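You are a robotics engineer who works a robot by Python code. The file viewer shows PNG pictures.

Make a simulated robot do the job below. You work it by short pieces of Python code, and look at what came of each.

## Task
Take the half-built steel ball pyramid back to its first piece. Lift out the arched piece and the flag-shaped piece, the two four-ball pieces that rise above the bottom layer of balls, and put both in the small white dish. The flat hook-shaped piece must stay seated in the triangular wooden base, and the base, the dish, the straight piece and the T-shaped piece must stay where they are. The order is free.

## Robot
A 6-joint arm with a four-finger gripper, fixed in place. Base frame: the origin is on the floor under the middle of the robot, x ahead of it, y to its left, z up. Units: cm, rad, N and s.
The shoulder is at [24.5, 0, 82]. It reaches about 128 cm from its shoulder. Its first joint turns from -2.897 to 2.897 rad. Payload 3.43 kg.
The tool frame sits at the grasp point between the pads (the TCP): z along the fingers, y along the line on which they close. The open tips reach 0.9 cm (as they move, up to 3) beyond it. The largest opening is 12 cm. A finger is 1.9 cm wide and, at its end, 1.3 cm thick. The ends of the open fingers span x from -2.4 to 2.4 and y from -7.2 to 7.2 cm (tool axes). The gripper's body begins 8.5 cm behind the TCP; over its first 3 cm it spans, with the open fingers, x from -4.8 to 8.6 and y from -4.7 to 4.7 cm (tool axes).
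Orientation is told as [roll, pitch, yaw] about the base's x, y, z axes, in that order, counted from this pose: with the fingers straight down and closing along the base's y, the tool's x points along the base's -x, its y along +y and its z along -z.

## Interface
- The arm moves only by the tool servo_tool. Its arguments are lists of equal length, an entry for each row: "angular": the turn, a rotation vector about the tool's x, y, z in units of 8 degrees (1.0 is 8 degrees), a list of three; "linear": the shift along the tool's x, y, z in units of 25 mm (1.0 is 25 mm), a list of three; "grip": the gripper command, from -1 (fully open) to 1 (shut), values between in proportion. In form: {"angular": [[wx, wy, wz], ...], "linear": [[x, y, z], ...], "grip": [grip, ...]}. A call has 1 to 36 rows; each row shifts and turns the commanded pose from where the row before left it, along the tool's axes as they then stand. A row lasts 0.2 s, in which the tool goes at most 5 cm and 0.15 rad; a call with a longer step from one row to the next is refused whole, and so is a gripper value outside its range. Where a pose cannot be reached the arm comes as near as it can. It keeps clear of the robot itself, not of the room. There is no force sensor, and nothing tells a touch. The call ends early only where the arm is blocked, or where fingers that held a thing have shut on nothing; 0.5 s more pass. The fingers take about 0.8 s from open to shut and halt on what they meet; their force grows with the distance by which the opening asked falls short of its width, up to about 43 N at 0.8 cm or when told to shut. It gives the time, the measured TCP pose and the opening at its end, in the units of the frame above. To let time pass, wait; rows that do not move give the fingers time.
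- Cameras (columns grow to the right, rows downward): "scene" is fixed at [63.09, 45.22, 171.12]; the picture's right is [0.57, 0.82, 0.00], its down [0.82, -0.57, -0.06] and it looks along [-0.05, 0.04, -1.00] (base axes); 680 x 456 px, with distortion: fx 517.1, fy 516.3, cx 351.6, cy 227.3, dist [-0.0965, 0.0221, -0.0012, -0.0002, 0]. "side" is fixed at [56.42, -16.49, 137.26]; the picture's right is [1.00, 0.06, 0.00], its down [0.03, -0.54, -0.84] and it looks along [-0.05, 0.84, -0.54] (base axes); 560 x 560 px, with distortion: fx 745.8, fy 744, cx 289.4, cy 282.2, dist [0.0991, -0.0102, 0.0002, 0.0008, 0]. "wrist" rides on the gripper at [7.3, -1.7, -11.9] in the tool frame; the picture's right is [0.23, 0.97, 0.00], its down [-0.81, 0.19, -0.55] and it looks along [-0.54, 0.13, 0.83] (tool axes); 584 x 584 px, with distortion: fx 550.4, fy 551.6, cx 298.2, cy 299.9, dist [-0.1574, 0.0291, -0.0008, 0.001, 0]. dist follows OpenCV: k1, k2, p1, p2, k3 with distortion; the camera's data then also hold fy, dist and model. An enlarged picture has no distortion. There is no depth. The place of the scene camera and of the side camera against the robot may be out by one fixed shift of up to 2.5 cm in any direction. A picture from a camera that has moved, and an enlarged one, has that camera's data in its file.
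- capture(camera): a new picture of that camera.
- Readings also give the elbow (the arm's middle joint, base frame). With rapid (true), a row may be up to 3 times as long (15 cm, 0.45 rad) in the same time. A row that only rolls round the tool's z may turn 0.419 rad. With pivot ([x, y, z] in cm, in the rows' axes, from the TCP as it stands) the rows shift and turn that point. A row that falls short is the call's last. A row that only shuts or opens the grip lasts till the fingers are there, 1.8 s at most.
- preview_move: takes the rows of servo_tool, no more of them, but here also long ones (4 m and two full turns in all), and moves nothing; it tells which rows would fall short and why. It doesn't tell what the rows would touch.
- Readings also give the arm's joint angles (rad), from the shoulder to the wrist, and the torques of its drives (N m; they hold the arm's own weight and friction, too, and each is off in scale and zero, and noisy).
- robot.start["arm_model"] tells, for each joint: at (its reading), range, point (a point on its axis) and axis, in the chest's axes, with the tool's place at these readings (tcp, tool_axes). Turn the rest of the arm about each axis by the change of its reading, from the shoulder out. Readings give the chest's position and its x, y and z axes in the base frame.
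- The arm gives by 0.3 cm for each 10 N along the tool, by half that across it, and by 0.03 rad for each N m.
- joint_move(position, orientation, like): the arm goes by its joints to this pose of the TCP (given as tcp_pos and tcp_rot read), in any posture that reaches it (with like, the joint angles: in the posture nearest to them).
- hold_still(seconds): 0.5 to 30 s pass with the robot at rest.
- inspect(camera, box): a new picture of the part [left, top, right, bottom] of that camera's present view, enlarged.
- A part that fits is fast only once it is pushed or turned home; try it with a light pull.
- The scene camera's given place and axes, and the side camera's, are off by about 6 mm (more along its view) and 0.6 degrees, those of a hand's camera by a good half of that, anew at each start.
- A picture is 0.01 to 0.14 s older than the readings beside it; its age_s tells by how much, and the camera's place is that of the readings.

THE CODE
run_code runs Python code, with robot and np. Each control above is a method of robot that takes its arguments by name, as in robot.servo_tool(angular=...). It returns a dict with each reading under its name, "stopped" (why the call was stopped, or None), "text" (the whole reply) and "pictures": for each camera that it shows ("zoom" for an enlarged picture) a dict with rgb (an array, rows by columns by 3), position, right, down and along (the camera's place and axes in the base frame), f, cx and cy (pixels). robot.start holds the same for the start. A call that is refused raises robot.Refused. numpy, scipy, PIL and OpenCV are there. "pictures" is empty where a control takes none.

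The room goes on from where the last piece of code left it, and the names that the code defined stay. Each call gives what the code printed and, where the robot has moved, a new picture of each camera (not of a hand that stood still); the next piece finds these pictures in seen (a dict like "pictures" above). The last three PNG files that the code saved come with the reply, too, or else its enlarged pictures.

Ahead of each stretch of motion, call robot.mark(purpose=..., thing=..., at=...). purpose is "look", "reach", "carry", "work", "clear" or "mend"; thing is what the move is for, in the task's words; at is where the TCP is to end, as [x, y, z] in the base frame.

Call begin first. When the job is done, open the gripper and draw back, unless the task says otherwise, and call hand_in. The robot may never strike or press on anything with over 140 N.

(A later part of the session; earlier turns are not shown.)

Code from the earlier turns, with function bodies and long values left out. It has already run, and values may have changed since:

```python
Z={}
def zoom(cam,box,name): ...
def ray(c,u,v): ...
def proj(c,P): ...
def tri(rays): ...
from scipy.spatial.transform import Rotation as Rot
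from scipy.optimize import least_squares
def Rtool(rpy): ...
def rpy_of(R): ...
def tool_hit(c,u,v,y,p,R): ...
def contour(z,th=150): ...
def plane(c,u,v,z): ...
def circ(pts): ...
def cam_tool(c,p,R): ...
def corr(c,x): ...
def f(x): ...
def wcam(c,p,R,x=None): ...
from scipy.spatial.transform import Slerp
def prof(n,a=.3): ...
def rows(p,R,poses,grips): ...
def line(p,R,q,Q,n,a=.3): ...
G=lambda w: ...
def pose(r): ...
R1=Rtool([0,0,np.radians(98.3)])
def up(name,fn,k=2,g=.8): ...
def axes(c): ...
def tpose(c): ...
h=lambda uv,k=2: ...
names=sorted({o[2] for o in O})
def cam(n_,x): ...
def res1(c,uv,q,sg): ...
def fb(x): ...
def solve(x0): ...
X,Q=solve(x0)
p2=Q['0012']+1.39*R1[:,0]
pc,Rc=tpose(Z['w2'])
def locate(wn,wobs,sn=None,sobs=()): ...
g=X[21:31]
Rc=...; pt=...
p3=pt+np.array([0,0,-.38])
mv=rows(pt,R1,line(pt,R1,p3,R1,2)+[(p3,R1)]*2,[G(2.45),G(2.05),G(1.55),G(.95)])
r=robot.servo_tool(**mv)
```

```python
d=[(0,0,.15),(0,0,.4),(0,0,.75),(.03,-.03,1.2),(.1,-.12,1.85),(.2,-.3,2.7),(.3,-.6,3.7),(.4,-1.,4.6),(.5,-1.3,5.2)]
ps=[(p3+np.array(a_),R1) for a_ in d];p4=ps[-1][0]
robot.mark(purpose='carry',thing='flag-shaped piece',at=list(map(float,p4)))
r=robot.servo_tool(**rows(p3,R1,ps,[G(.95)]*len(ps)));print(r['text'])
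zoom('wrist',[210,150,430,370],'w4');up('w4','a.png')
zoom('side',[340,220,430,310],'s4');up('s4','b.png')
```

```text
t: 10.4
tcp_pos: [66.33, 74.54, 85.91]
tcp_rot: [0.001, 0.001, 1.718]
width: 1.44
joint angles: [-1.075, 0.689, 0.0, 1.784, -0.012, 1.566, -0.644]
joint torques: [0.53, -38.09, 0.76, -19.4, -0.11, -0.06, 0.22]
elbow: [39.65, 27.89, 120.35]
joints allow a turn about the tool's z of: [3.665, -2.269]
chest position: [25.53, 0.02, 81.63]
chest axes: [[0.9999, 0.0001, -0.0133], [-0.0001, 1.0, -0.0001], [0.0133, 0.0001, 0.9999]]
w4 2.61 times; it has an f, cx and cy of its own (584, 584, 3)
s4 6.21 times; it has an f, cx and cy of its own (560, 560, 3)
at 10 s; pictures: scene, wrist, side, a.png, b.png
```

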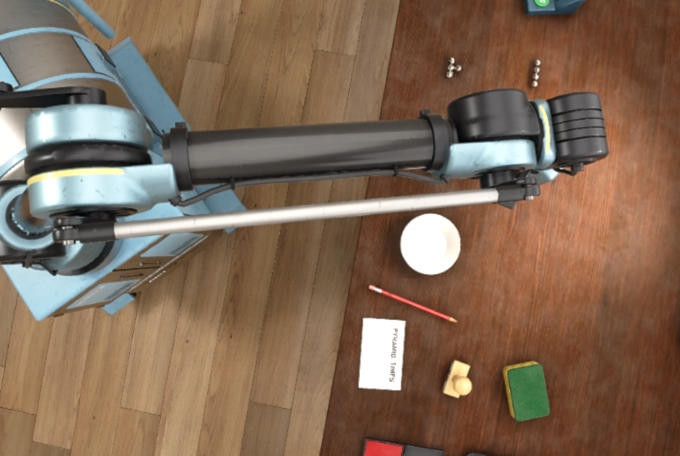

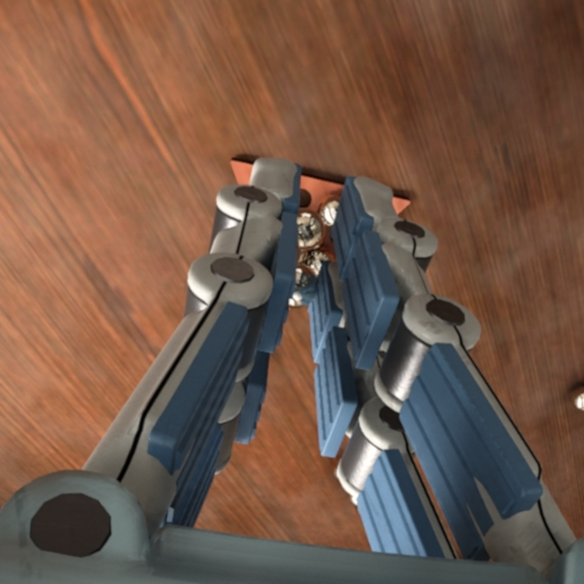

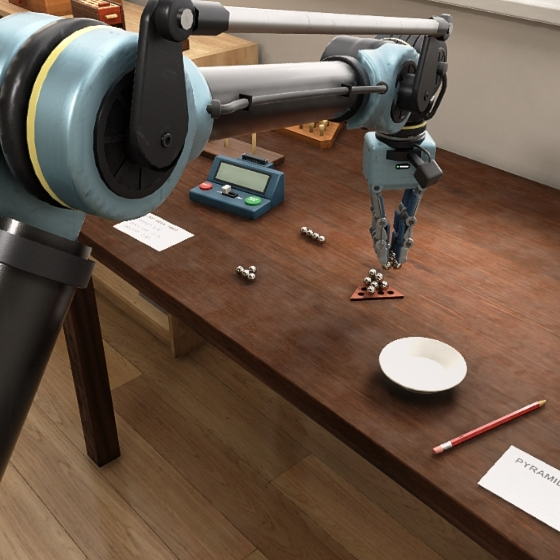

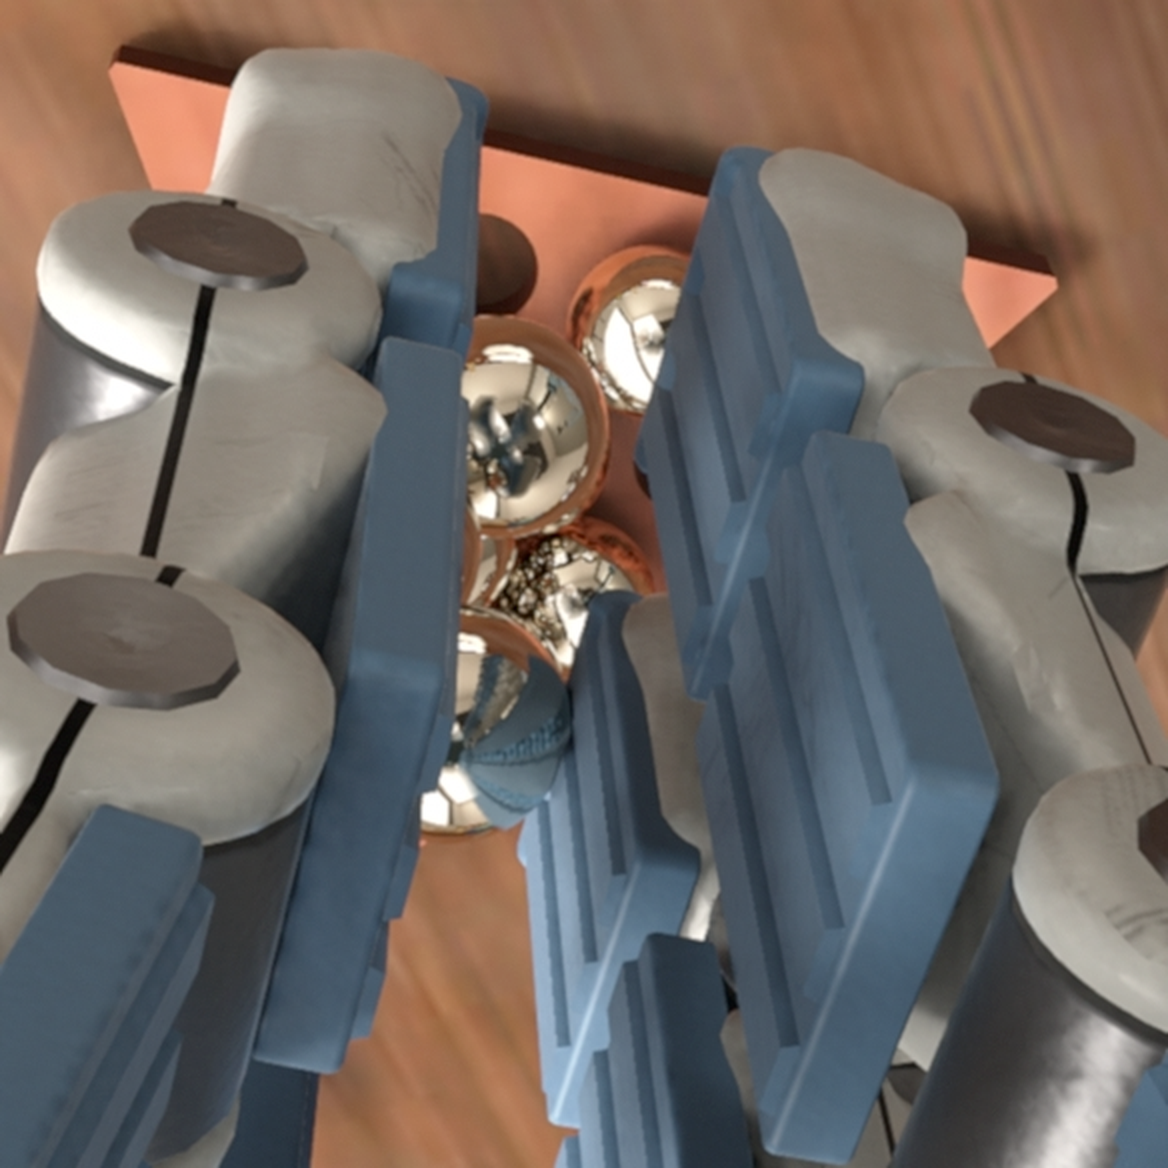

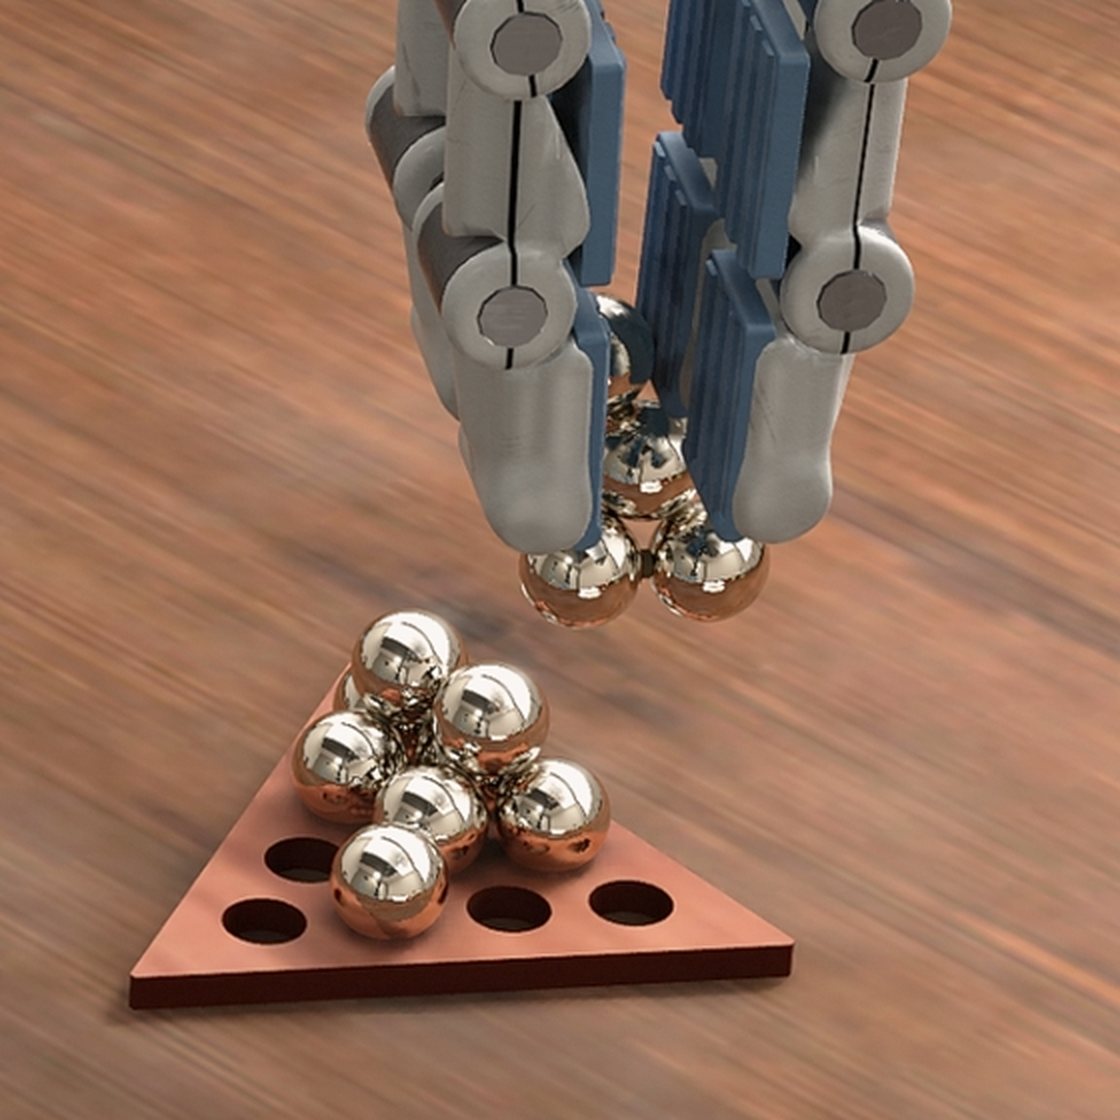

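```python
def fitcirc(sets,x0):
    def f(x):
        return np.concatenate([[np.linalg.norm(plane(c,u,v,x[2])[:2]-x[:2])-x[3] for u,v in pts] for c,pts in sets])
    return least_squares(f,x0).x
cs,cd=cam('sc_d',X),cam('si_d',X)
rim=fitcirc([(cs,contour(Z['sc_d'])),(cd,contour(Z['si_d']))],[69,58,77,5.4])
flo=fitcirc([(cs,[(335,130),(400,157),(431,228),(405,296),(340,327)]),(cd,[(160,262),(200,237),(250,229),(320,241),(375,275),(400,325),(385,362)])],[69,58,75,3.2])
print('rim',rim,'floor',flo)
for a1,a2 in [((178,165),(230,413)),((321,175),(367,261))]:print('card',tri([ray(cam('sc_p',X),*a1),ray(cam('si_p',X),*a2)]))
flag={k:R1.T@(Q[k]-p3) for k in('0012','0021','1020','0030')};print(flag)
def dish_h(q):
    rr=np.linalg.norm(q[...,:2]-rim[:2],axis=-1)
    return np.where(rr>5.5,74.9,np.interp(rr,[flo[3],rim[3]-.2],[flo[2],rim[2]+.1]))
def fingerpts(w):
    return np.array([[x,s_*(w/2+t),z] for x in np.linspace(-2.4,2.4,9) for s_ in(1,-1) for z in np.linspace(-3,3,13) for t in np.linspace(0,1.3 if z>.7 else 2,4)])
R5=Rtool([0,0,np.radians(118)])@Rot.from_rotvec([0,np.radians(35),0]).as_matrix()
u_=-R5[:,1];v_=np.array([-u_[1],u_[0],0])
feet=np.r_[rim[:2],flo[2]+.72]+u_*(-.65)+v_*(-1.85)
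p5=feet-R5@(flag['1020']+flag['0030'])/2
print(p5,{k:(p5+R5@v-np.r_[rim[:2],flo[2]]).round(2) for k,v in flag.items()})
for w in(1.4,2.8):
    q=p5+fingerpts(w)@R5.T;print(w,(q[:,2]-dish_h(q)).min())
def bez(c,R,Qr,n,a=.3,rs=(0,1)):
    c=np.array(c);t=np.linspace(0,1,400)[:,None]
    B=(1-t)**3*c[0]+3*t*(1-t)**2*c[1]+3*t*t*(1-t)*c[2]+t**3*c[3]
    s=np.r_[0,np.cumsum(np.linalg.norm(np.diff(B,axis=0),axis=1))];s/=s[-1]
    sl=Slerp([0,1],Rot.from_matrix([R,Qr]))
    return [(np.array([np.interp(u,s,B[:,i]) for i in range(3)]),sl(np.clip((u-rs[0])/(rs[1]-rs[0]),0,1)).as_matrix()) for u in prof(n,a)]
p5h=p5+[0,0,1.0]
ps=bez([p4,p4+[1,-4,1.5],p5h+[0,0,5],p5h],R1,R5,14)
mv=rows(p4,R1,ps,[G(.95)]*len(ps))
print([ (p+R@flag['0030']).round(1).tolist() for p,R in ps])
print(robot.preview_move(**mv)['text'])
```

```text
rim [69.81302213 57.61864444 77.38804705  5.3549548 ] floor [69.7853279  57.55353551 75.76003719  3.18157511]
card (array([73.98859133, 40.13751872, 75.18303031]), [0.02602647444386366, 0.026026474443870008])
card (array([78.77006558, 46.05138602, 75.16856009]), [0.014271937986946056, 0.01427193798692073])
{'0012': array([-1.42172315,  0.01199838,  2.58608868]), '0021': array([-1.07966532, -0.61178956,  3.85741888]), '1020': array([-0.61593545,  0.14110906,  4.96840399]), '0030': array([-0.61180812, -1.36823623,  4.96590596])}
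[68.46441521 57.4635459  80.90099473] {'0012': array([-1.21, -0.44,  2.21]), '0021': array([-0.18, -1.04,  1.36]), '1020': array([-0.37, -2.29,  0.72]), '0030': array([ 0.96, -1.59,  0.72])}
1.4 1.1623042217441508
2.8 0.561960931943247
[[67.8, 74.9, 81.1], [68.0, 73.9, 81.3], [68.3, 72.4, 81.6], [68.6, 70.5, 81.7], [68.9, 68.6, 81.8], [69.2, 66.6, 81.7], [69.5, 64.7, 81.6], [69.8, 62.7, 81.4], [70.0, 60.9, 81.0], [70.3, 59.0, 80.4], [70.5, 57.5, 79.6], [70.7, 56.4, 78.6], [70.8, 56.1, 77.8], [70.8, 56.0, 77.5]]
every row is in reach
at 10 s; pictures: scene, wrist, side
```

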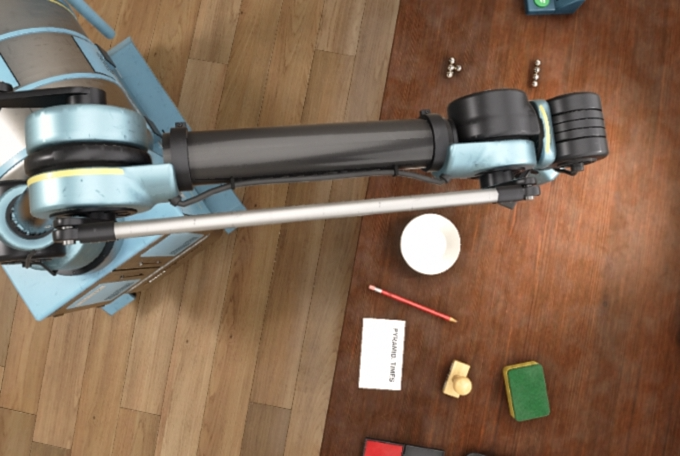

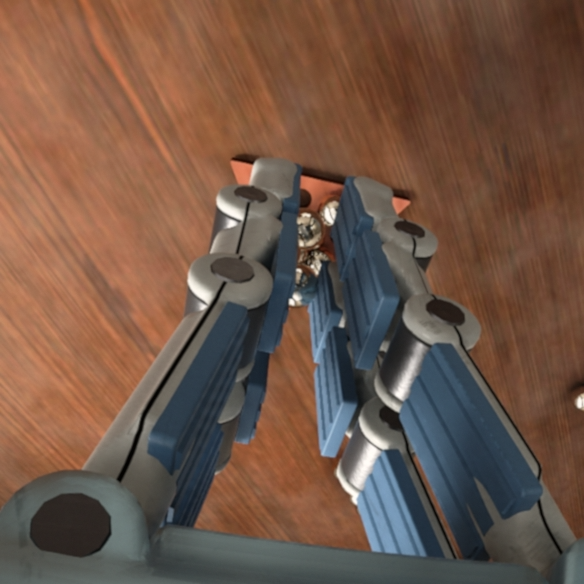

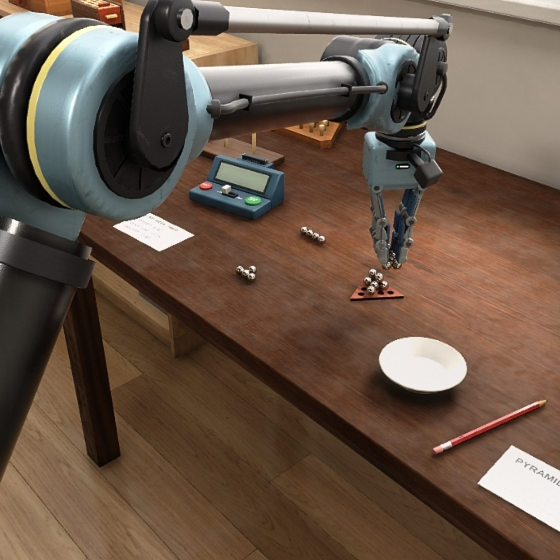

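```python
p5h=p5+[0,0,.5]
ps=bez([p4,p4+[1,-4,1.5],p5h+[0,0,5.5],p5h],R1,R5,14)
robot.mark(purpose='carry',thing='flag-shaped piece',at=list(map(float,p5h)))
r=robot.servo_tool(**rows(p4,R1,ps,[G(.95)]*len(ps)));print(r['text'],p5h)
zoom('wrist',[100,60,500,460],'w5');up('w5','a.png',g=1.5)
zoom('side',[368,305,478,415],'s5');up('s5','b.png',g=1.5)
zoom('scene',[390,204,470,284],'sc5');up('sc5','c.png',g=1.5)
```

```text
t: 13.6
tcp_pos: [68.36, 57.42, 81.38]
tcp_rot: [0.0, 0.613, 2.059]
width: 1.44
joint angles: [-1.094, 0.627, 0.0, 2.047, -0.534, 1.899, -1.051]
joint torques: [-0.27, -34.73, 1.21, -17.36, -1.06, 0.43, 0.17]
elbow: [37.89, 26.25, 122.23]
joints allow a turn about the tool's z of: [4.014, -1.92]
chest position: [25.53, 0.01, 81.63]
chest axes: [[0.9999, 0.0001, -0.0133], [-0.0001, 1.0, 0.0], [0.0133, 0.0, 0.9999]] [68.46441521 57.4635459  81.40099473]
w5 1.38 times; it has an f, cx and cy of its own (584, 584, 3)
s5 5.10 times; it has an f, cx and cy of its own (560, 560, 3)
sc5 5.65 times; it has an f, cx and cy of its own (455, 680, 3)
at 14 s; pictures: scene, wrist, side, a.png, b.png, c.png
```

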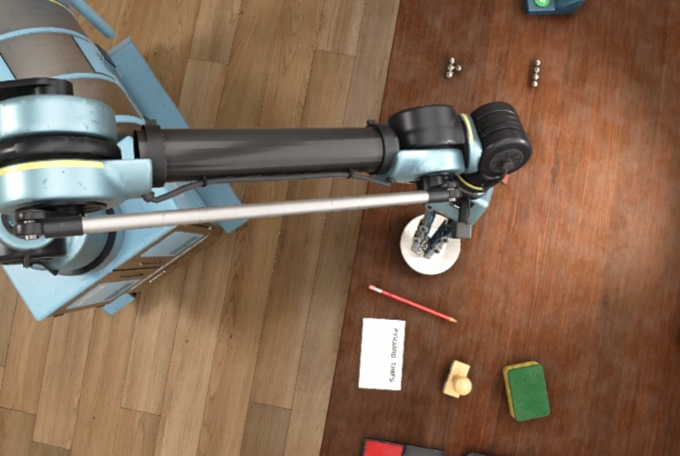

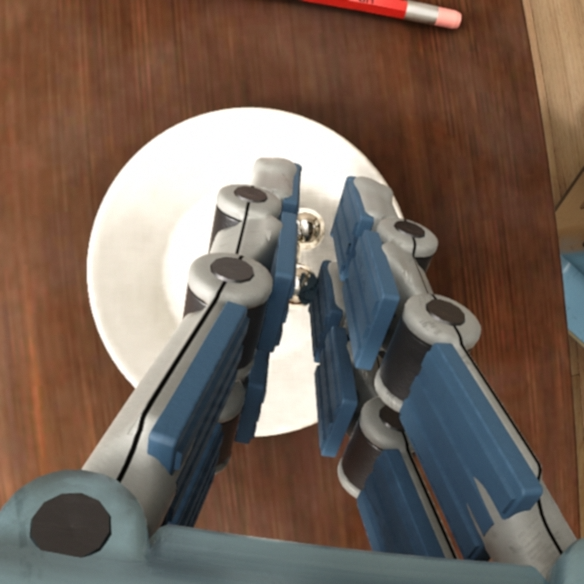

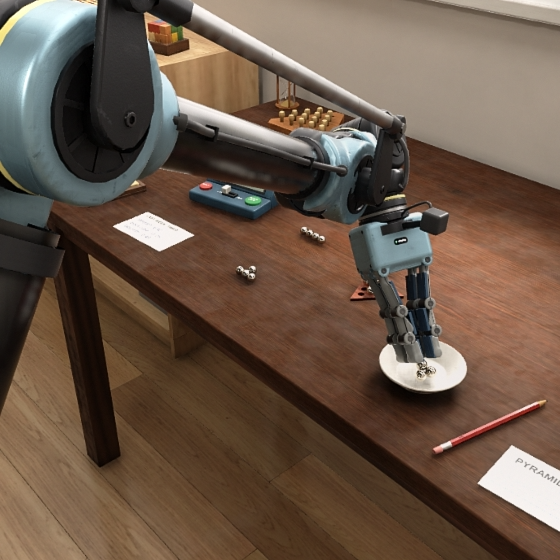

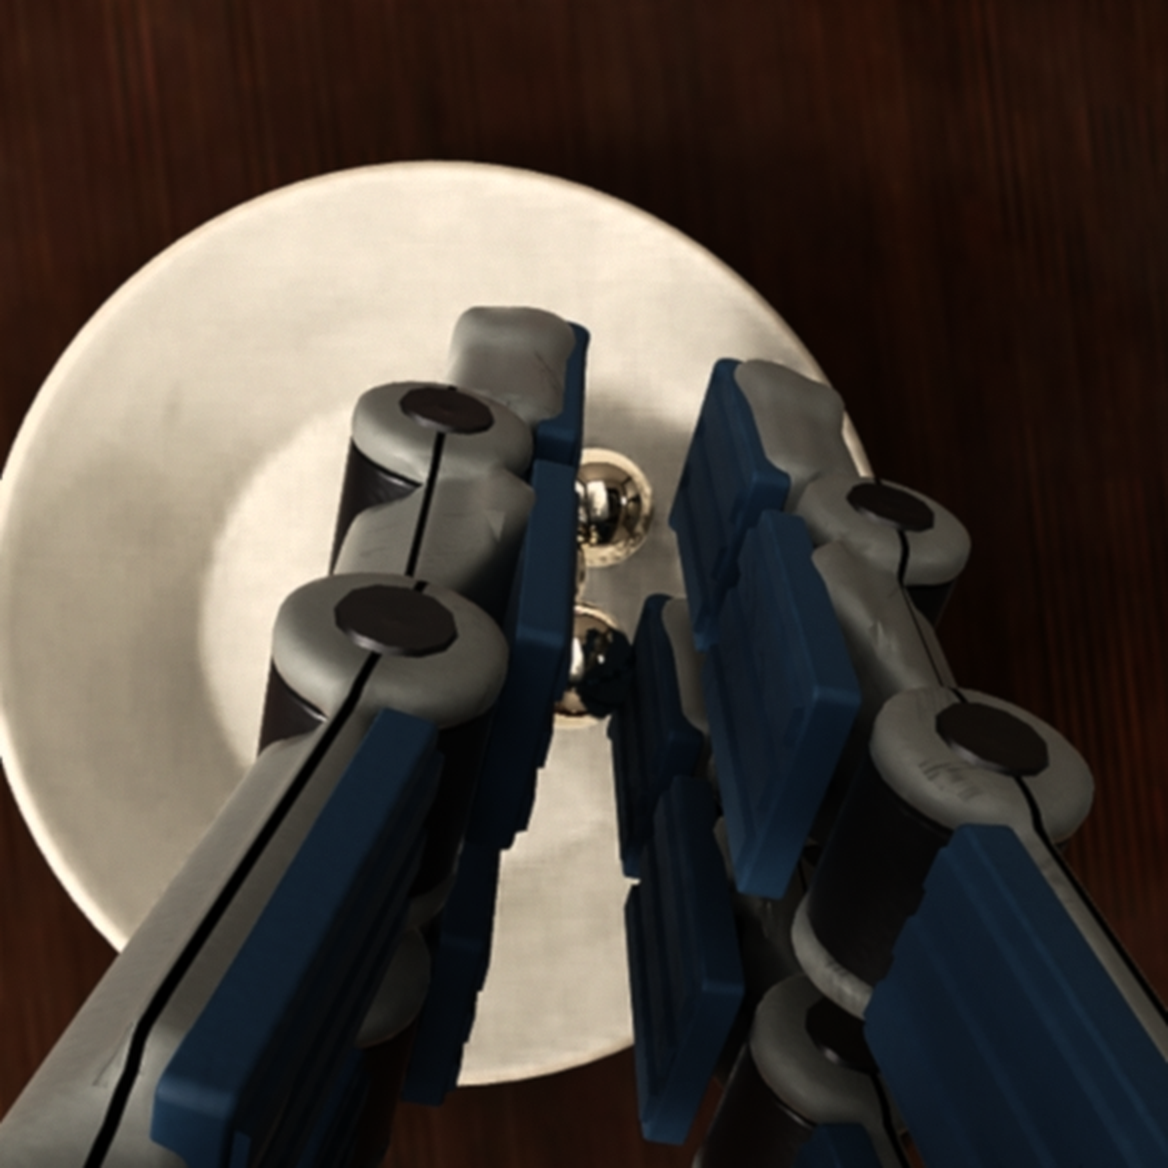

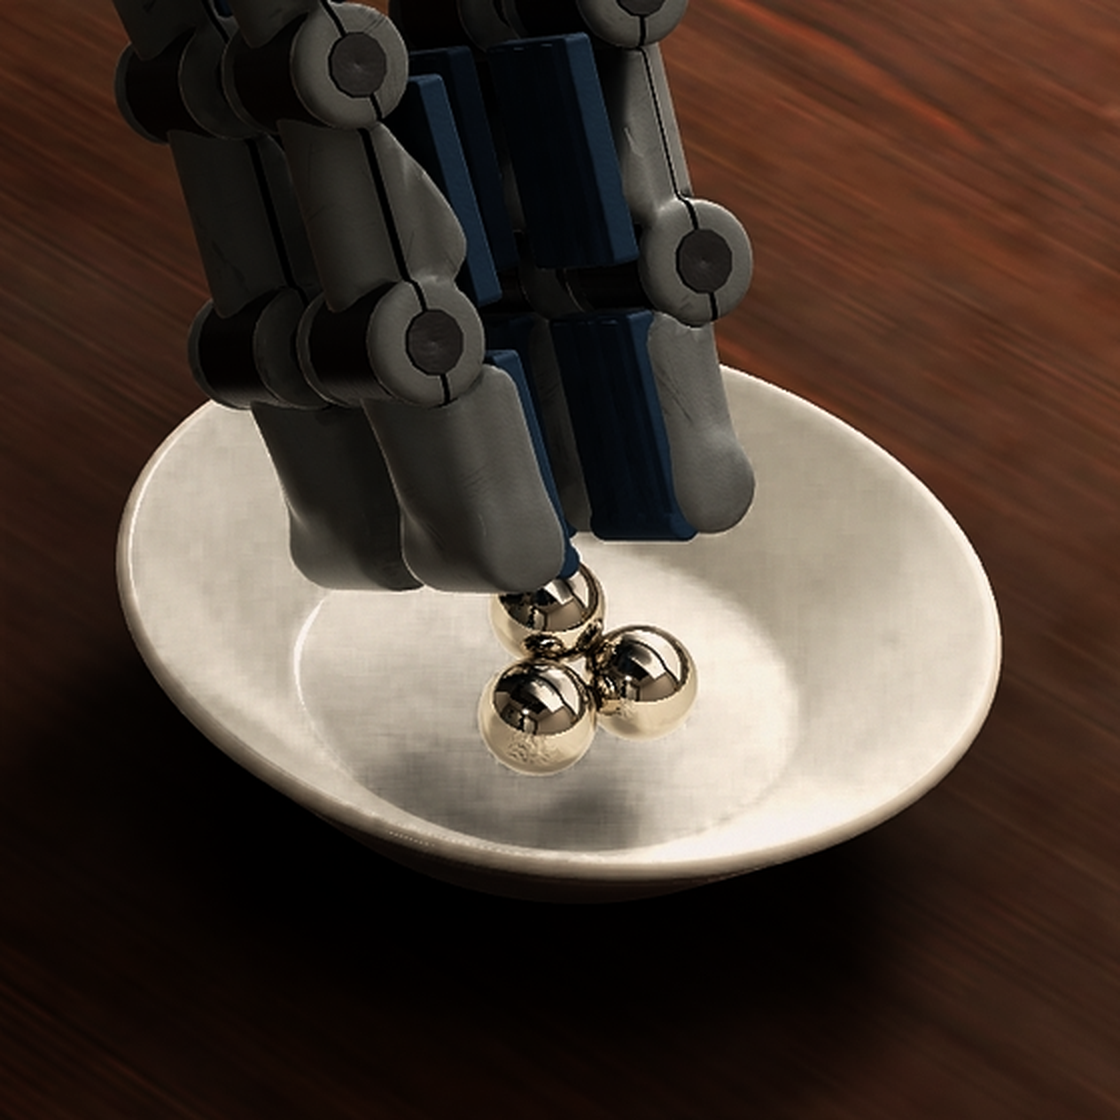

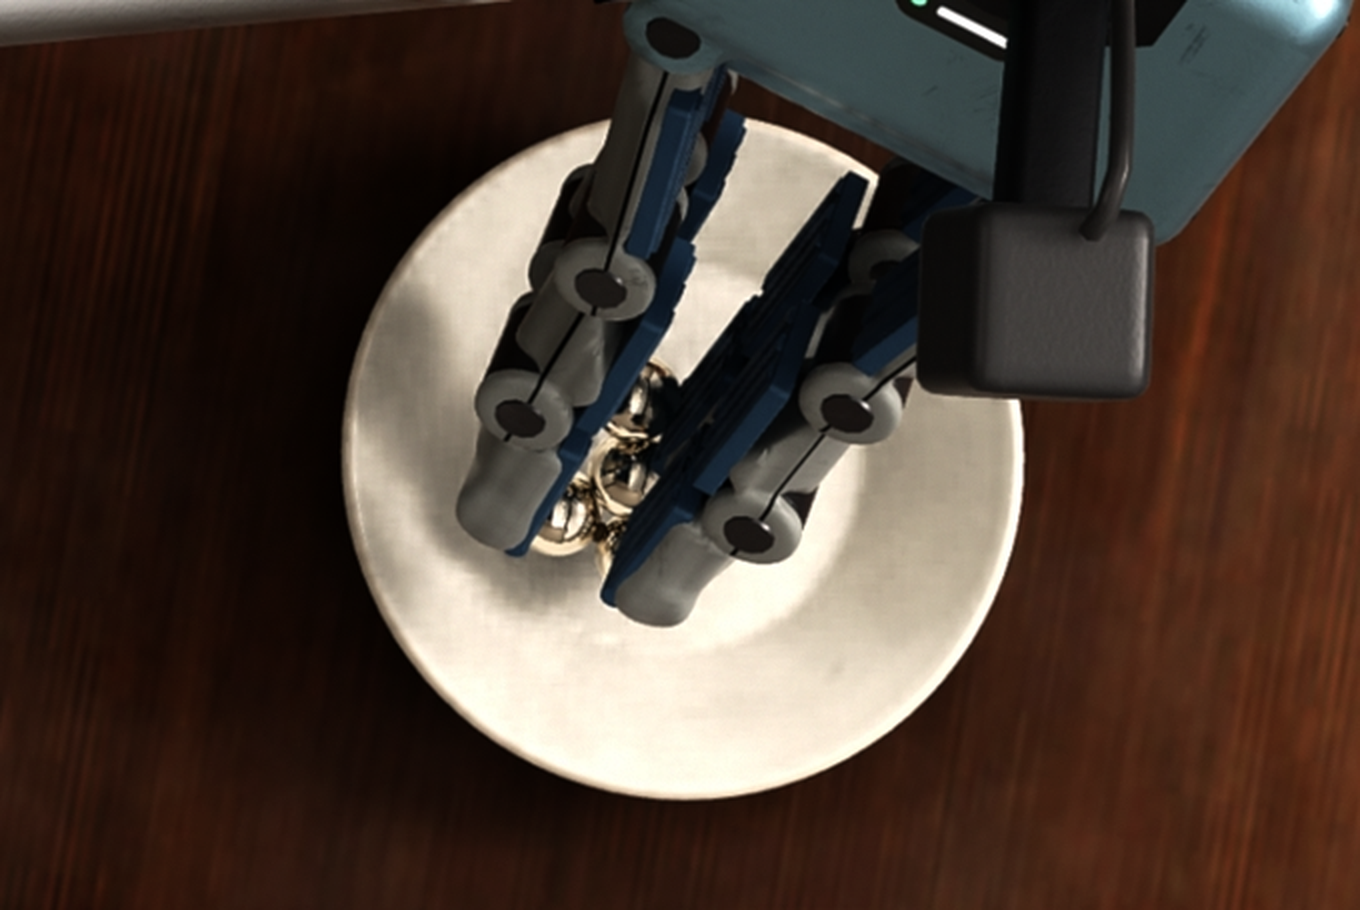

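```python
cw,c5,cc=cam('w5',X),cam('s5',X),cam('sc5',X)
print('1020',tri([ray(cw,*h((597,507))),ray(c5,*h((537,717))),ray(cc,*h((558,512)))]),p5h+R5@flag['1020'])
print('1020 fixed',tri([ray(c5,*h((537,717))),ray(cc,*h((558,512)))]))
fs=[h(a_) for a_ in [(322,600),(297,660),(320,740),(640,557),(720,598),(780,660),(800,720),(780,785),(730,825)]]
fw=[h(a_) for a_ in [(345,403),(280,450),(228,515),(200,620),(212,695),(250,765)]]
fc=[h(a_) for a_ in [(715,264),(862,465),(845,540),(800,603),(740,643),(680,655)]]
print(fitcirc([(c5,fs),(cw,fw)],flo),fitcirc([(c5,fs),(cc,fc)],flo))
Q['0120']=plane(cam('s4',X),*h((554,815)),75.81);print(Q['0120'])
mid=(Q['0201']+Q['0111'])/2;e=Q['0111']-Q['0201'];yaw=np.arctan2(-e[1],-e[0]);print(mid,np.degrees(yaw))
R6=Rtool([0,0,yaw])
for k in('0201','0111','1200','0120','0300','1110','2010'):print(k,(R6.T@(Q[k]-mid)).round(2))
```

```text
1020 (array([69.40193783, 55.43327316, 77.077916  ]), [0.037453558945645095, 0.03367816580446641, 0.06393685219495174]) [69.4408349  55.32659756 76.97783039]
1020 fixed (array([69.4209123 , 55.48225697, 77.01554949]), [0.038506140753267554, 0.038506140753270406])
[69.83194423 57.526815   75.73716731  3.12922681] [69.84034932 57.6099162  75.6659553   3.14556737]
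[66.32289858 77.73573608 75.81      ]
[65.01583788 78.70189919 76.93739052] 127.34107138412149
0201 [-0.76  0.    0.01]
0111 [ 0.76  0.   -0.01]
1200 [-0.73  0.88  1.16]
0120 [ 1.56 -0.45  1.13]
0300 [-1.48 -0.41  1.12]
1110 [0.79 0.85 1.13]
2010 [1.55 2.14 1.11]
at 14 s; pictures: none, as the robot has not moved
```

```python
p5=p5h+[0,0,-.65]
robot.mark(purpose='carry',thing='flag-shaped piece',at=list(map(float,p5)))
r=robot.servo_tool(**rows(p5h,R5,line(p5h,R5,p5,R5,3),[G(.95)]*3));print(r['tcp_pos'],r['width'],r['stopped'])
zoom('side',[368,305,478,415],'s6');up('s6','a.png',g=1.3)
robot.mark(purpose='clear',thing='flag-shaped piece',at=list(map(float,p5)))
r=robot.servo_tool(**rows(p5,R5,[(p5,R5)]*2,[G(1.7),G(2.6)]));print(r['text'])
zoom('side',[368,305,478,415],'s7');up('s7','b.png',g=1.3)
```

```text
[68.4, 57.43, 80.73] 1.39 None
s6 5.10 times; it has an f, cx and cy of its own (560, 560, 3)
t: 15.7
tcp_pos: [68.37, 57.45, 80.73]
tcp_rot: [0.002, 0.613, 2.058]
width: 2.63
joint angles: [-1.094, 0.632, 0.0, 2.058, -0.532, 1.901, -1.051]
joint torques: [0.13, -34.81, 0.34, -16.9, -1.12, 0.47, 0.24]
elbow: [38.04, 26.25, 122.21]
joints allow a turn about the tool's z of: [4.014, -1.92]
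chest position: [25.53, 0.01, 81.63]
chest axes: [[0.9999, 0.0001, -0.0133], [-0.0001, 1.0, -0.0001], [0.0133, 0.0001, 0.9999]]
s7 5.10 times; it has an f, cx and cy of its own (560, 560, 3)
at 16 s; pictures: scene, wrist, side, a.png, b.png
```

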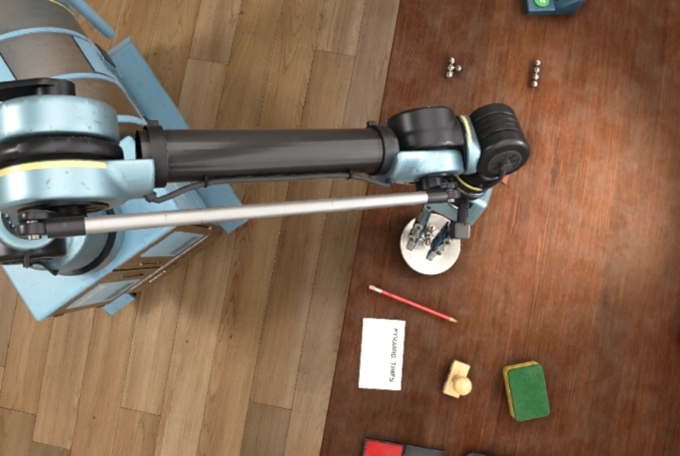

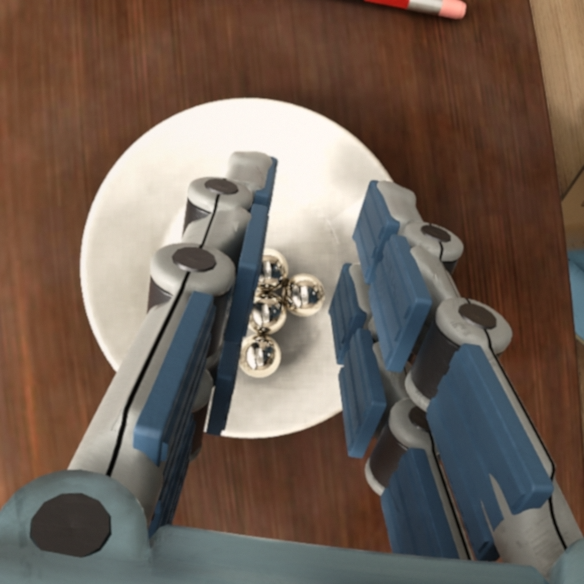

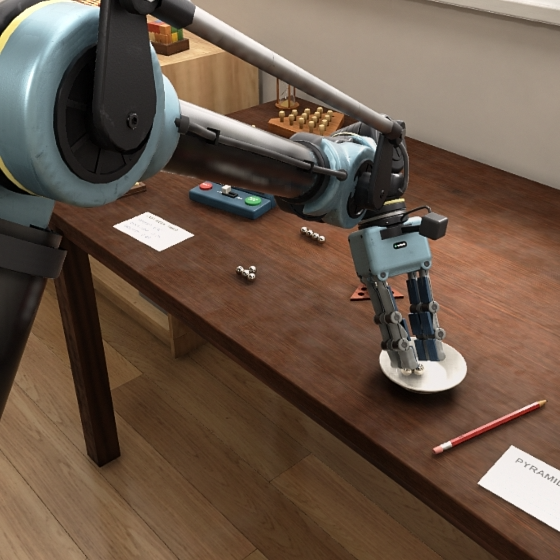

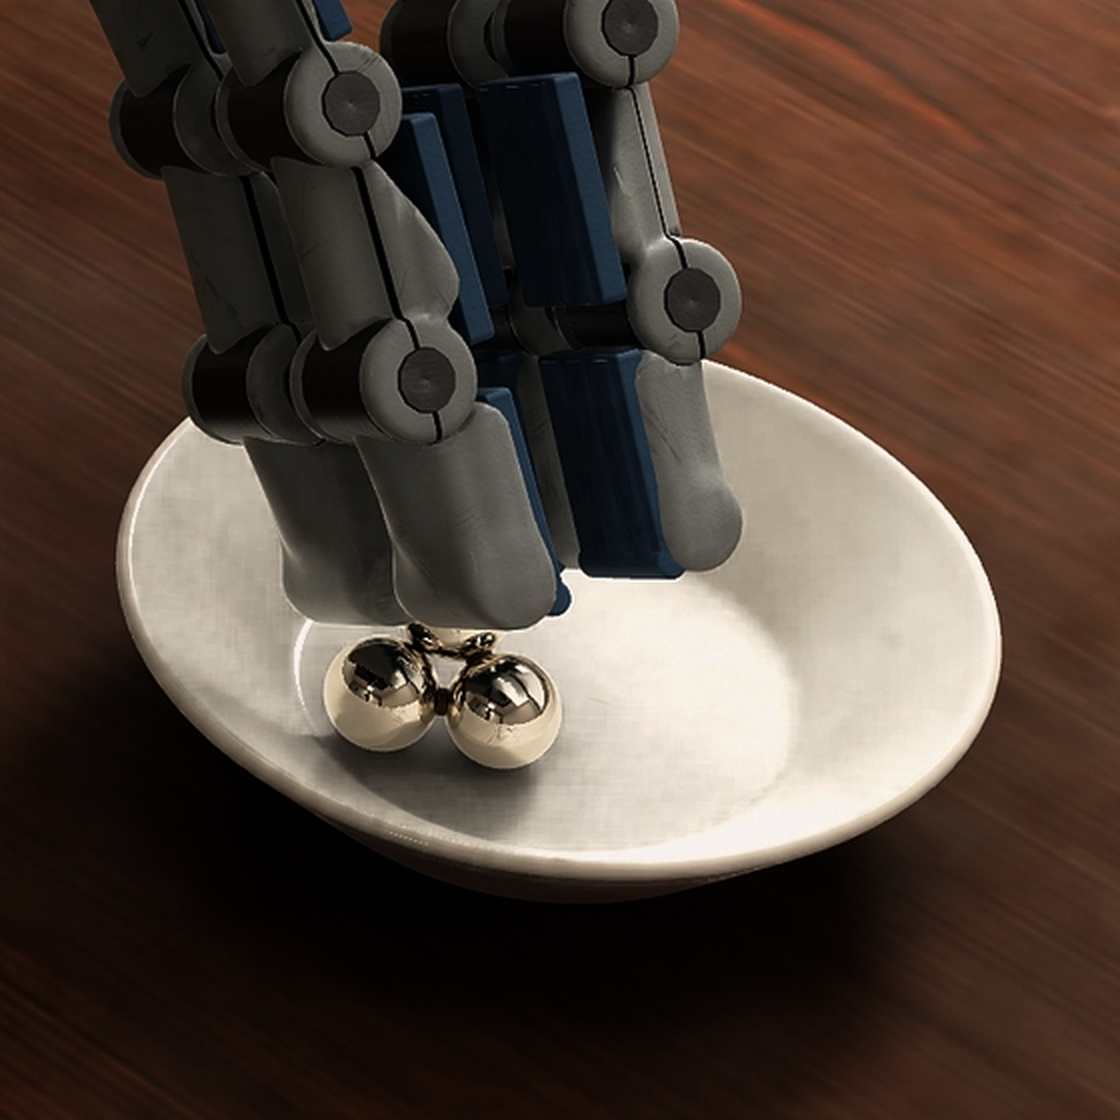

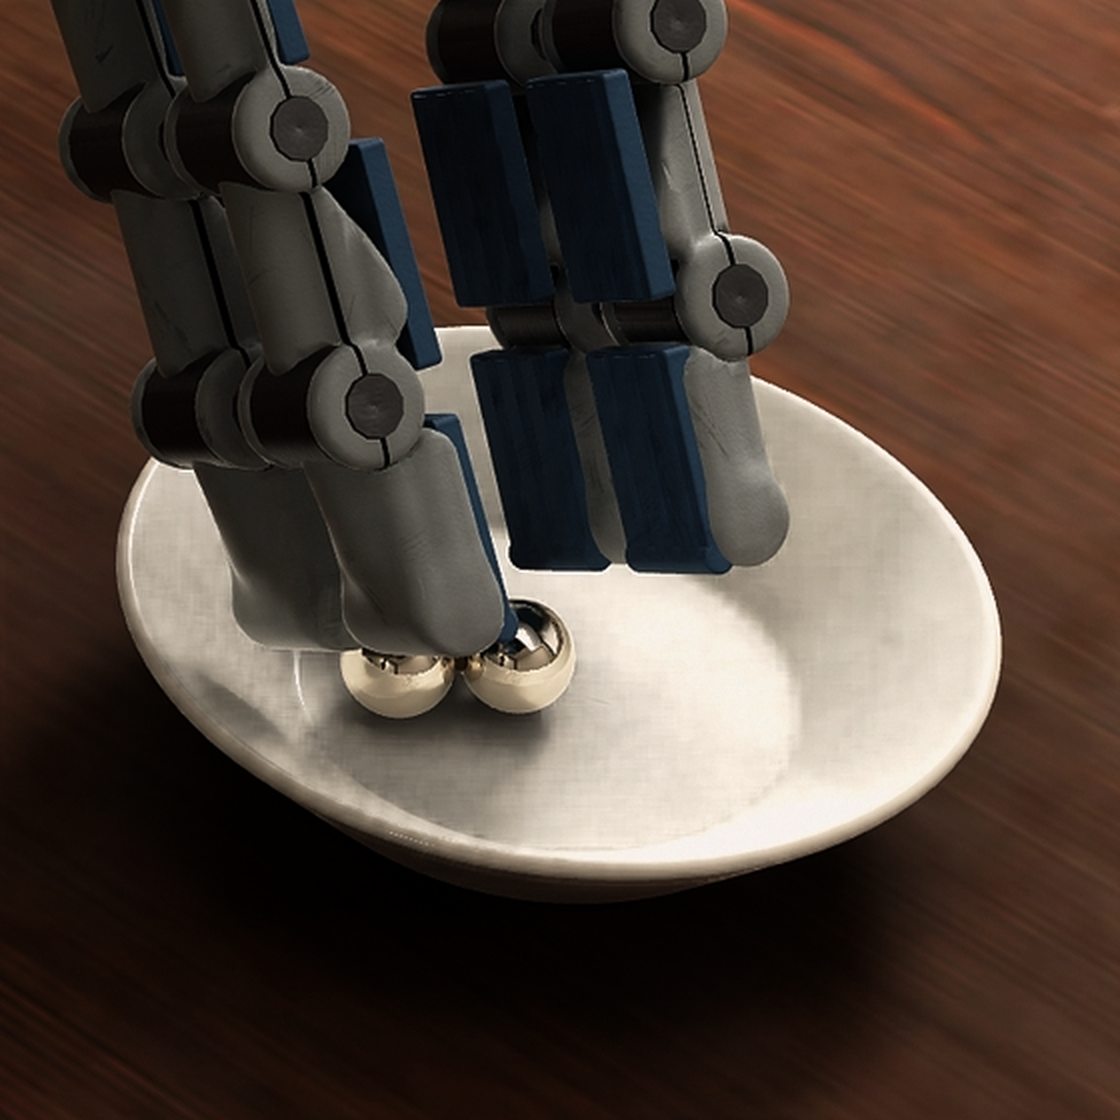

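```python
p6=mid+[0,0,3.25]
off=np.array([-.05,0,0])
ps=bez([p5+off,p5+[-.5,2,7],p6+[0,0,8],p6],R5,R6,16,a=.35,rs=(.05,.8))
for p,R in ps:
    q=p+fingerpts(2.6)@R.T;print(p.round(1),round((q[:,2]-dish_h(q)).min(),1),end=' | ')
robot.mark(purpose='reach',thing='arched piece',at=list(map(float,p6)))
r=robot.servo_tool(**rows(p5+off,R5,ps,[G(2.6)]*len(ps)));print(r['text'],p6)
zoom('wrist',[190,130,430,370],'w8');up('w8','a.png')
zoom('side',[340,240,415,315],'s8');up('s8','b.png')
pc,Rc=tpose(Z['w8']);print(pc,rpy_of(Rc))
for n_ in('w8','s8'):
    c=cam(n_,X);print(n_,{k:(proj(c,Q[k])[0]*2+.5).round().tolist() for k in Q})
    print('pins',[(proj(c,pc+Rc@np.array([X[25],s_*(X[26]-.1),X[27]]))[0]*2+.5).round().tolist() for s_ in (1,-1)])
```

```text
[68.4 57.6 81. ] 0.8 | [68.3 57.9 81.8] 1.6 | [68.2 58.8 82.9] 2.5 | [67.9 60.3 84. ] 3.0 | [67.6 62.1 84.9] 4.0 | [67.3 64.2 85.6] 5.5 | [66.9 66.3 86. ] 7.4 | [66.6 68.5 86.1] 7.7 | [66.3 70.7 86. ] 7.7 | [65.9 72.8 85.7] 7.5 | [65.6 74.9 85. ] 7.0 | [65.3 76.7 84. ] 6.1 | [65.1 78.  82.7] 4.8 | [65.  78.5 81.4] 3.5 | [65.  78.7 80.5] 2.6 | [65.  78.7 80.2] 2.3 | t: 19.4
tcp_pos: [65.04, 78.78, 80.31]
tcp_rot: [-0.003, 0.004, 2.222]
width: 2.63
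joint angles: [-1.11, 0.787, 0.0, 1.84, -0.016, 1.564, -1.114]
joint torques: [-0.39, -40.98, 0.37, -18.44, -0.04, -0.21, 0.16]
elbow: [40.28, 31.69, 117.03]
joints allow a turn about the tool's z of: [4.014, -1.745]
chest position: [25.53, 0.01, 81.63]
chest axes: [[0.9999, 0.0, -0.0133], [0.0, 1.0, -0.0001], [0.0133, 0.0001, 0.9999]] [65.01583788 78.70189919 80.18739052]
w8 2.38 times; it has an f, cx and cy of its own (584, 584, 3)
s8 7.46 times; it has an f, cx and cy of its own (560, 560, 3)
[64.93559689 78.85965268 80.18843009] [-0.00266305  0.00235866  2.22359043]
w8 {'0012': [702.0, 363.0], '0021': [655.0, 171.0], '0030': [612.0, -26.0], '0111': [599.0, 398.0], '0201': [543.0, 606.0], '0300': [462.0, 607.0], '1020': [785.0, 137.0], '1110': [721.0, 351.0], '1200': [666.0, 549.0], '2010': [943.0, 288.0], 'A': [1354.0, 457.0], 'Ab': [1336.0, 428.0], 'B': [284.0, 750.0], 'C': [510.0, -380.0], 'Cb': [510.0, -393.0], 'h2100': [868.0, 459.0], 'h3000': [1078.0, 399.0], '0120': [557.0, 198.0]}
pins [[1187.0, 504.0], [161.0, 280.0]]
s8 {'0012': [624.0, 505.0], '0021': [684.0, 629.0], '0030': [760.0, 743.0], '0111': [585.0, 563.0], '0201': [487.0, 498.0], '0300': [465.0, 547.0], '1020': [611.0, 751.0], '1110': [514.0, 685.0], '1200': [415.0, 621.0], '2010': [464.0, 757.0], 'A': [156.0, 872.0], 'Ab': [154.0, 912.0], 'B': [428.0, 485.0], 'C': [950.0, 832.0], 'Cb': [946.0, 871.0], 'h2100': [365.0, 732.0], 'h3000': [315.0, 806.0], '0120': [663.0, 679.0]}
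pins [[512.0, 417.0], [911.0, 263.0]]
at 19 s; pictures: scene, wrist, side, a.png, b.png
```

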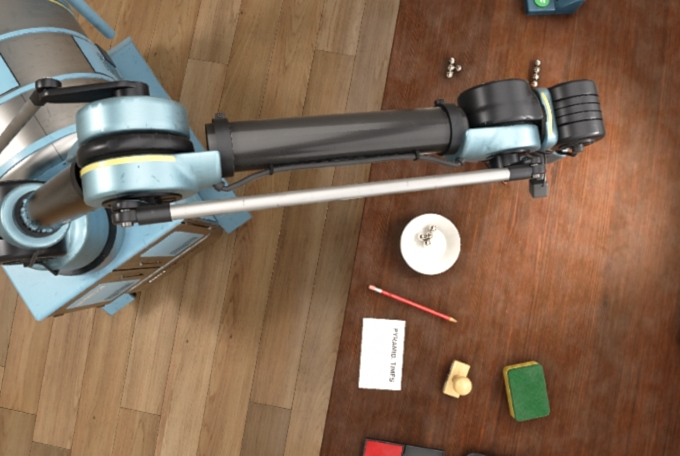

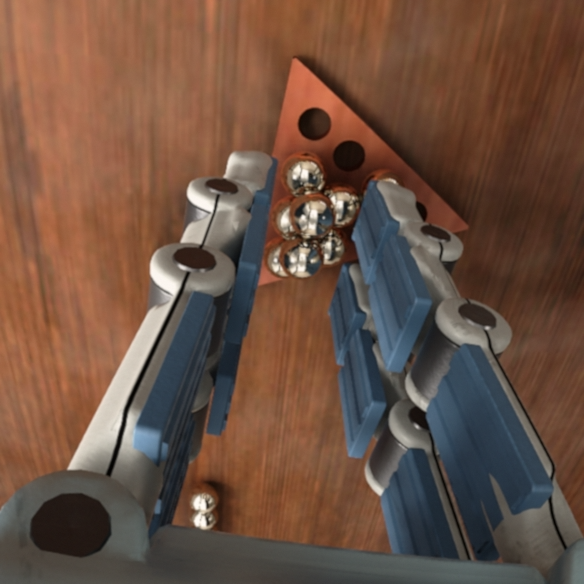

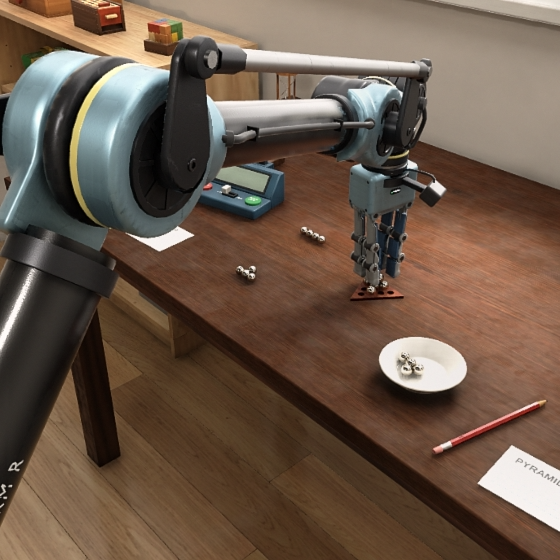

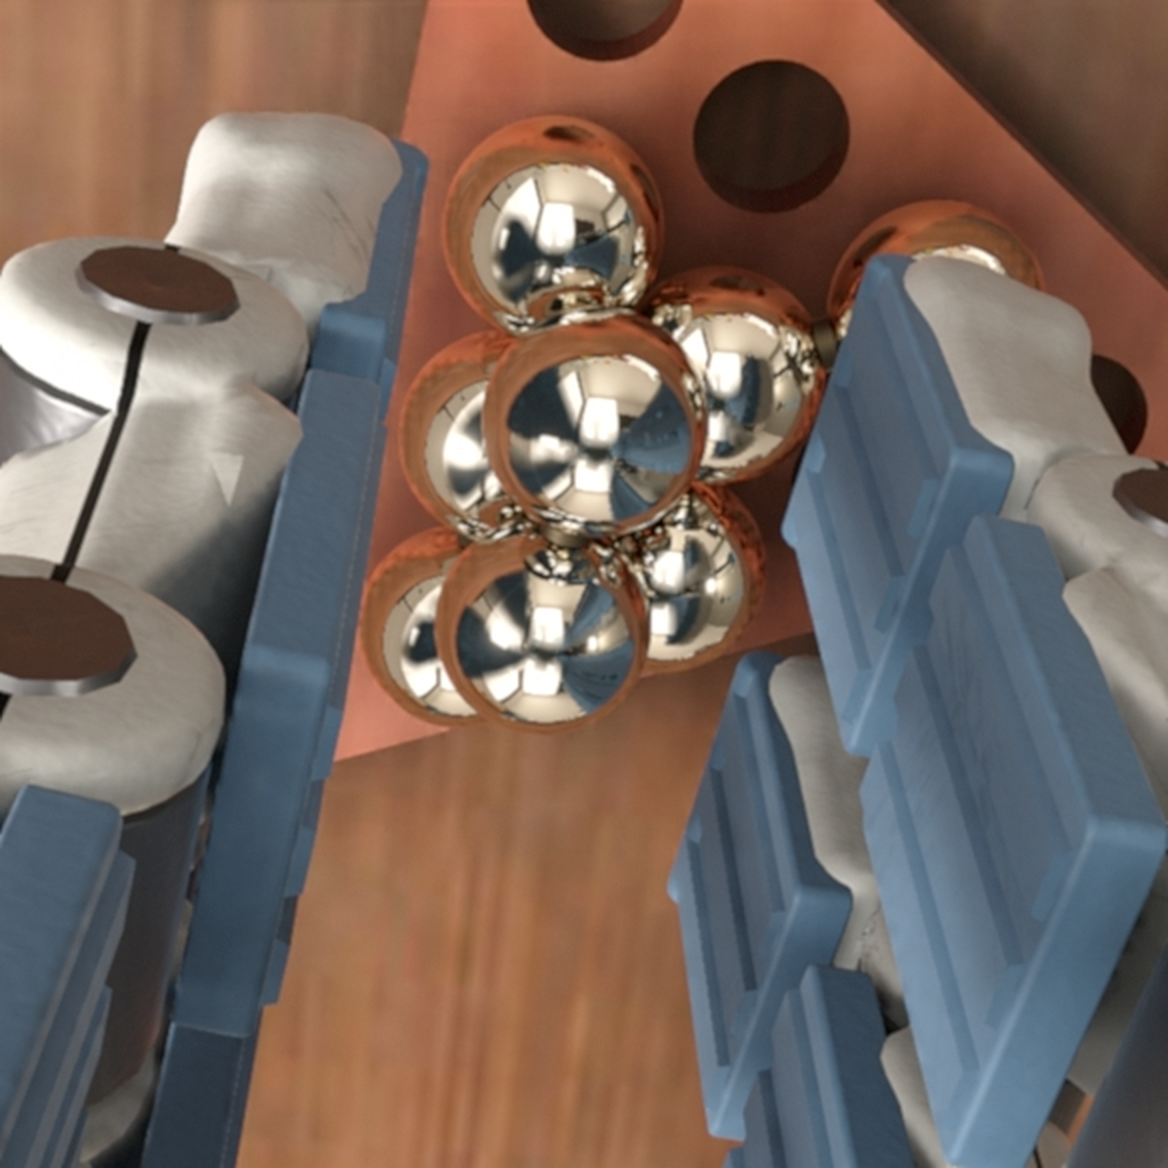

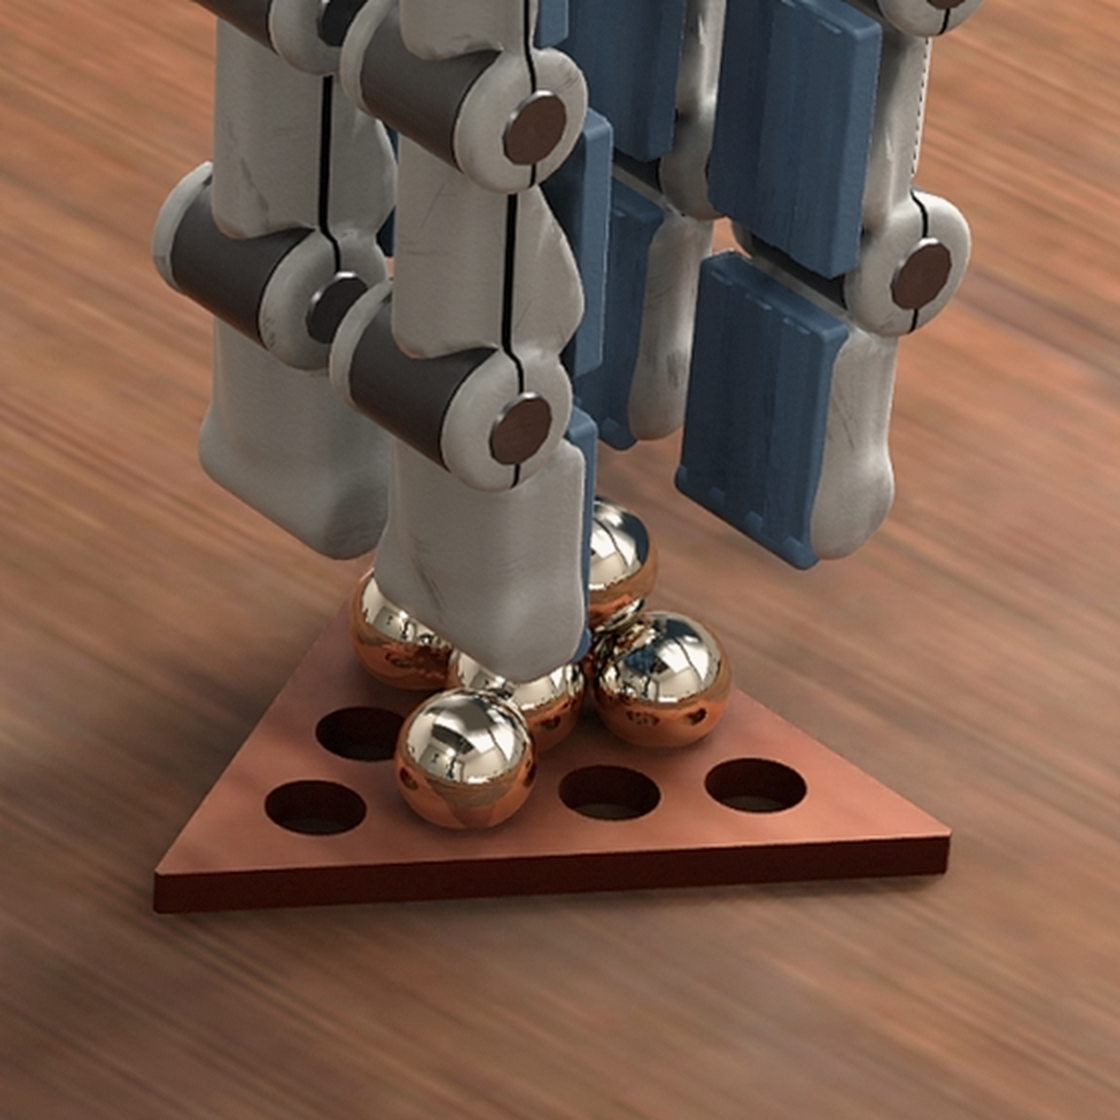

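```python
pt,Rc=locate('w8',{'0111':(595,424),'0201':(542,629),'0300':(461,628),'1110':(718,374),'1200':(665,573),'2010':(937,308),'0120':(554,228)},'s8',[((523,429),[g[4],g[5]-.095,g[6]]),((922,275),[g[4],-g[5]+.095,g[6]]),((537,129),[g[4],g[7]-.095,g[8]])])
print(pt)
for k in('0201','0111','1200','0120','0300','1110','2010'):print(k,(Rc.T@(Q[k]-pt)).round(2))
zoom('scene',[390,204,470,284],'sc8');up('sc8','a.png',g=1.3)
zoom('side',[368,305,478,415],'s9');up('s9','b.png',g=1.3)
```

```text
d [ 0.097 -0.102 -0.066] rms 0.44
[65.03305726 78.7574126  80.12274397]
0201 [-0.73  0.06  3.19]
0111 [0.79 0.06 3.18]
1200 [-0.71  0.94  4.34]
0120 [ 1.58 -0.39  4.32]
0300 [-1.46 -0.35  4.3 ]
1110 [0.81 0.91 4.32]
2010 [1.58 2.2  4.3 ]
sc8 5.65 times; it has an f, cx and cy of its own (455, 680, 3)
s9 5.10 times; it has an f, cx and cy of its own (560, 560, 3)
at 19 s; pictures: a.png, b.png
```

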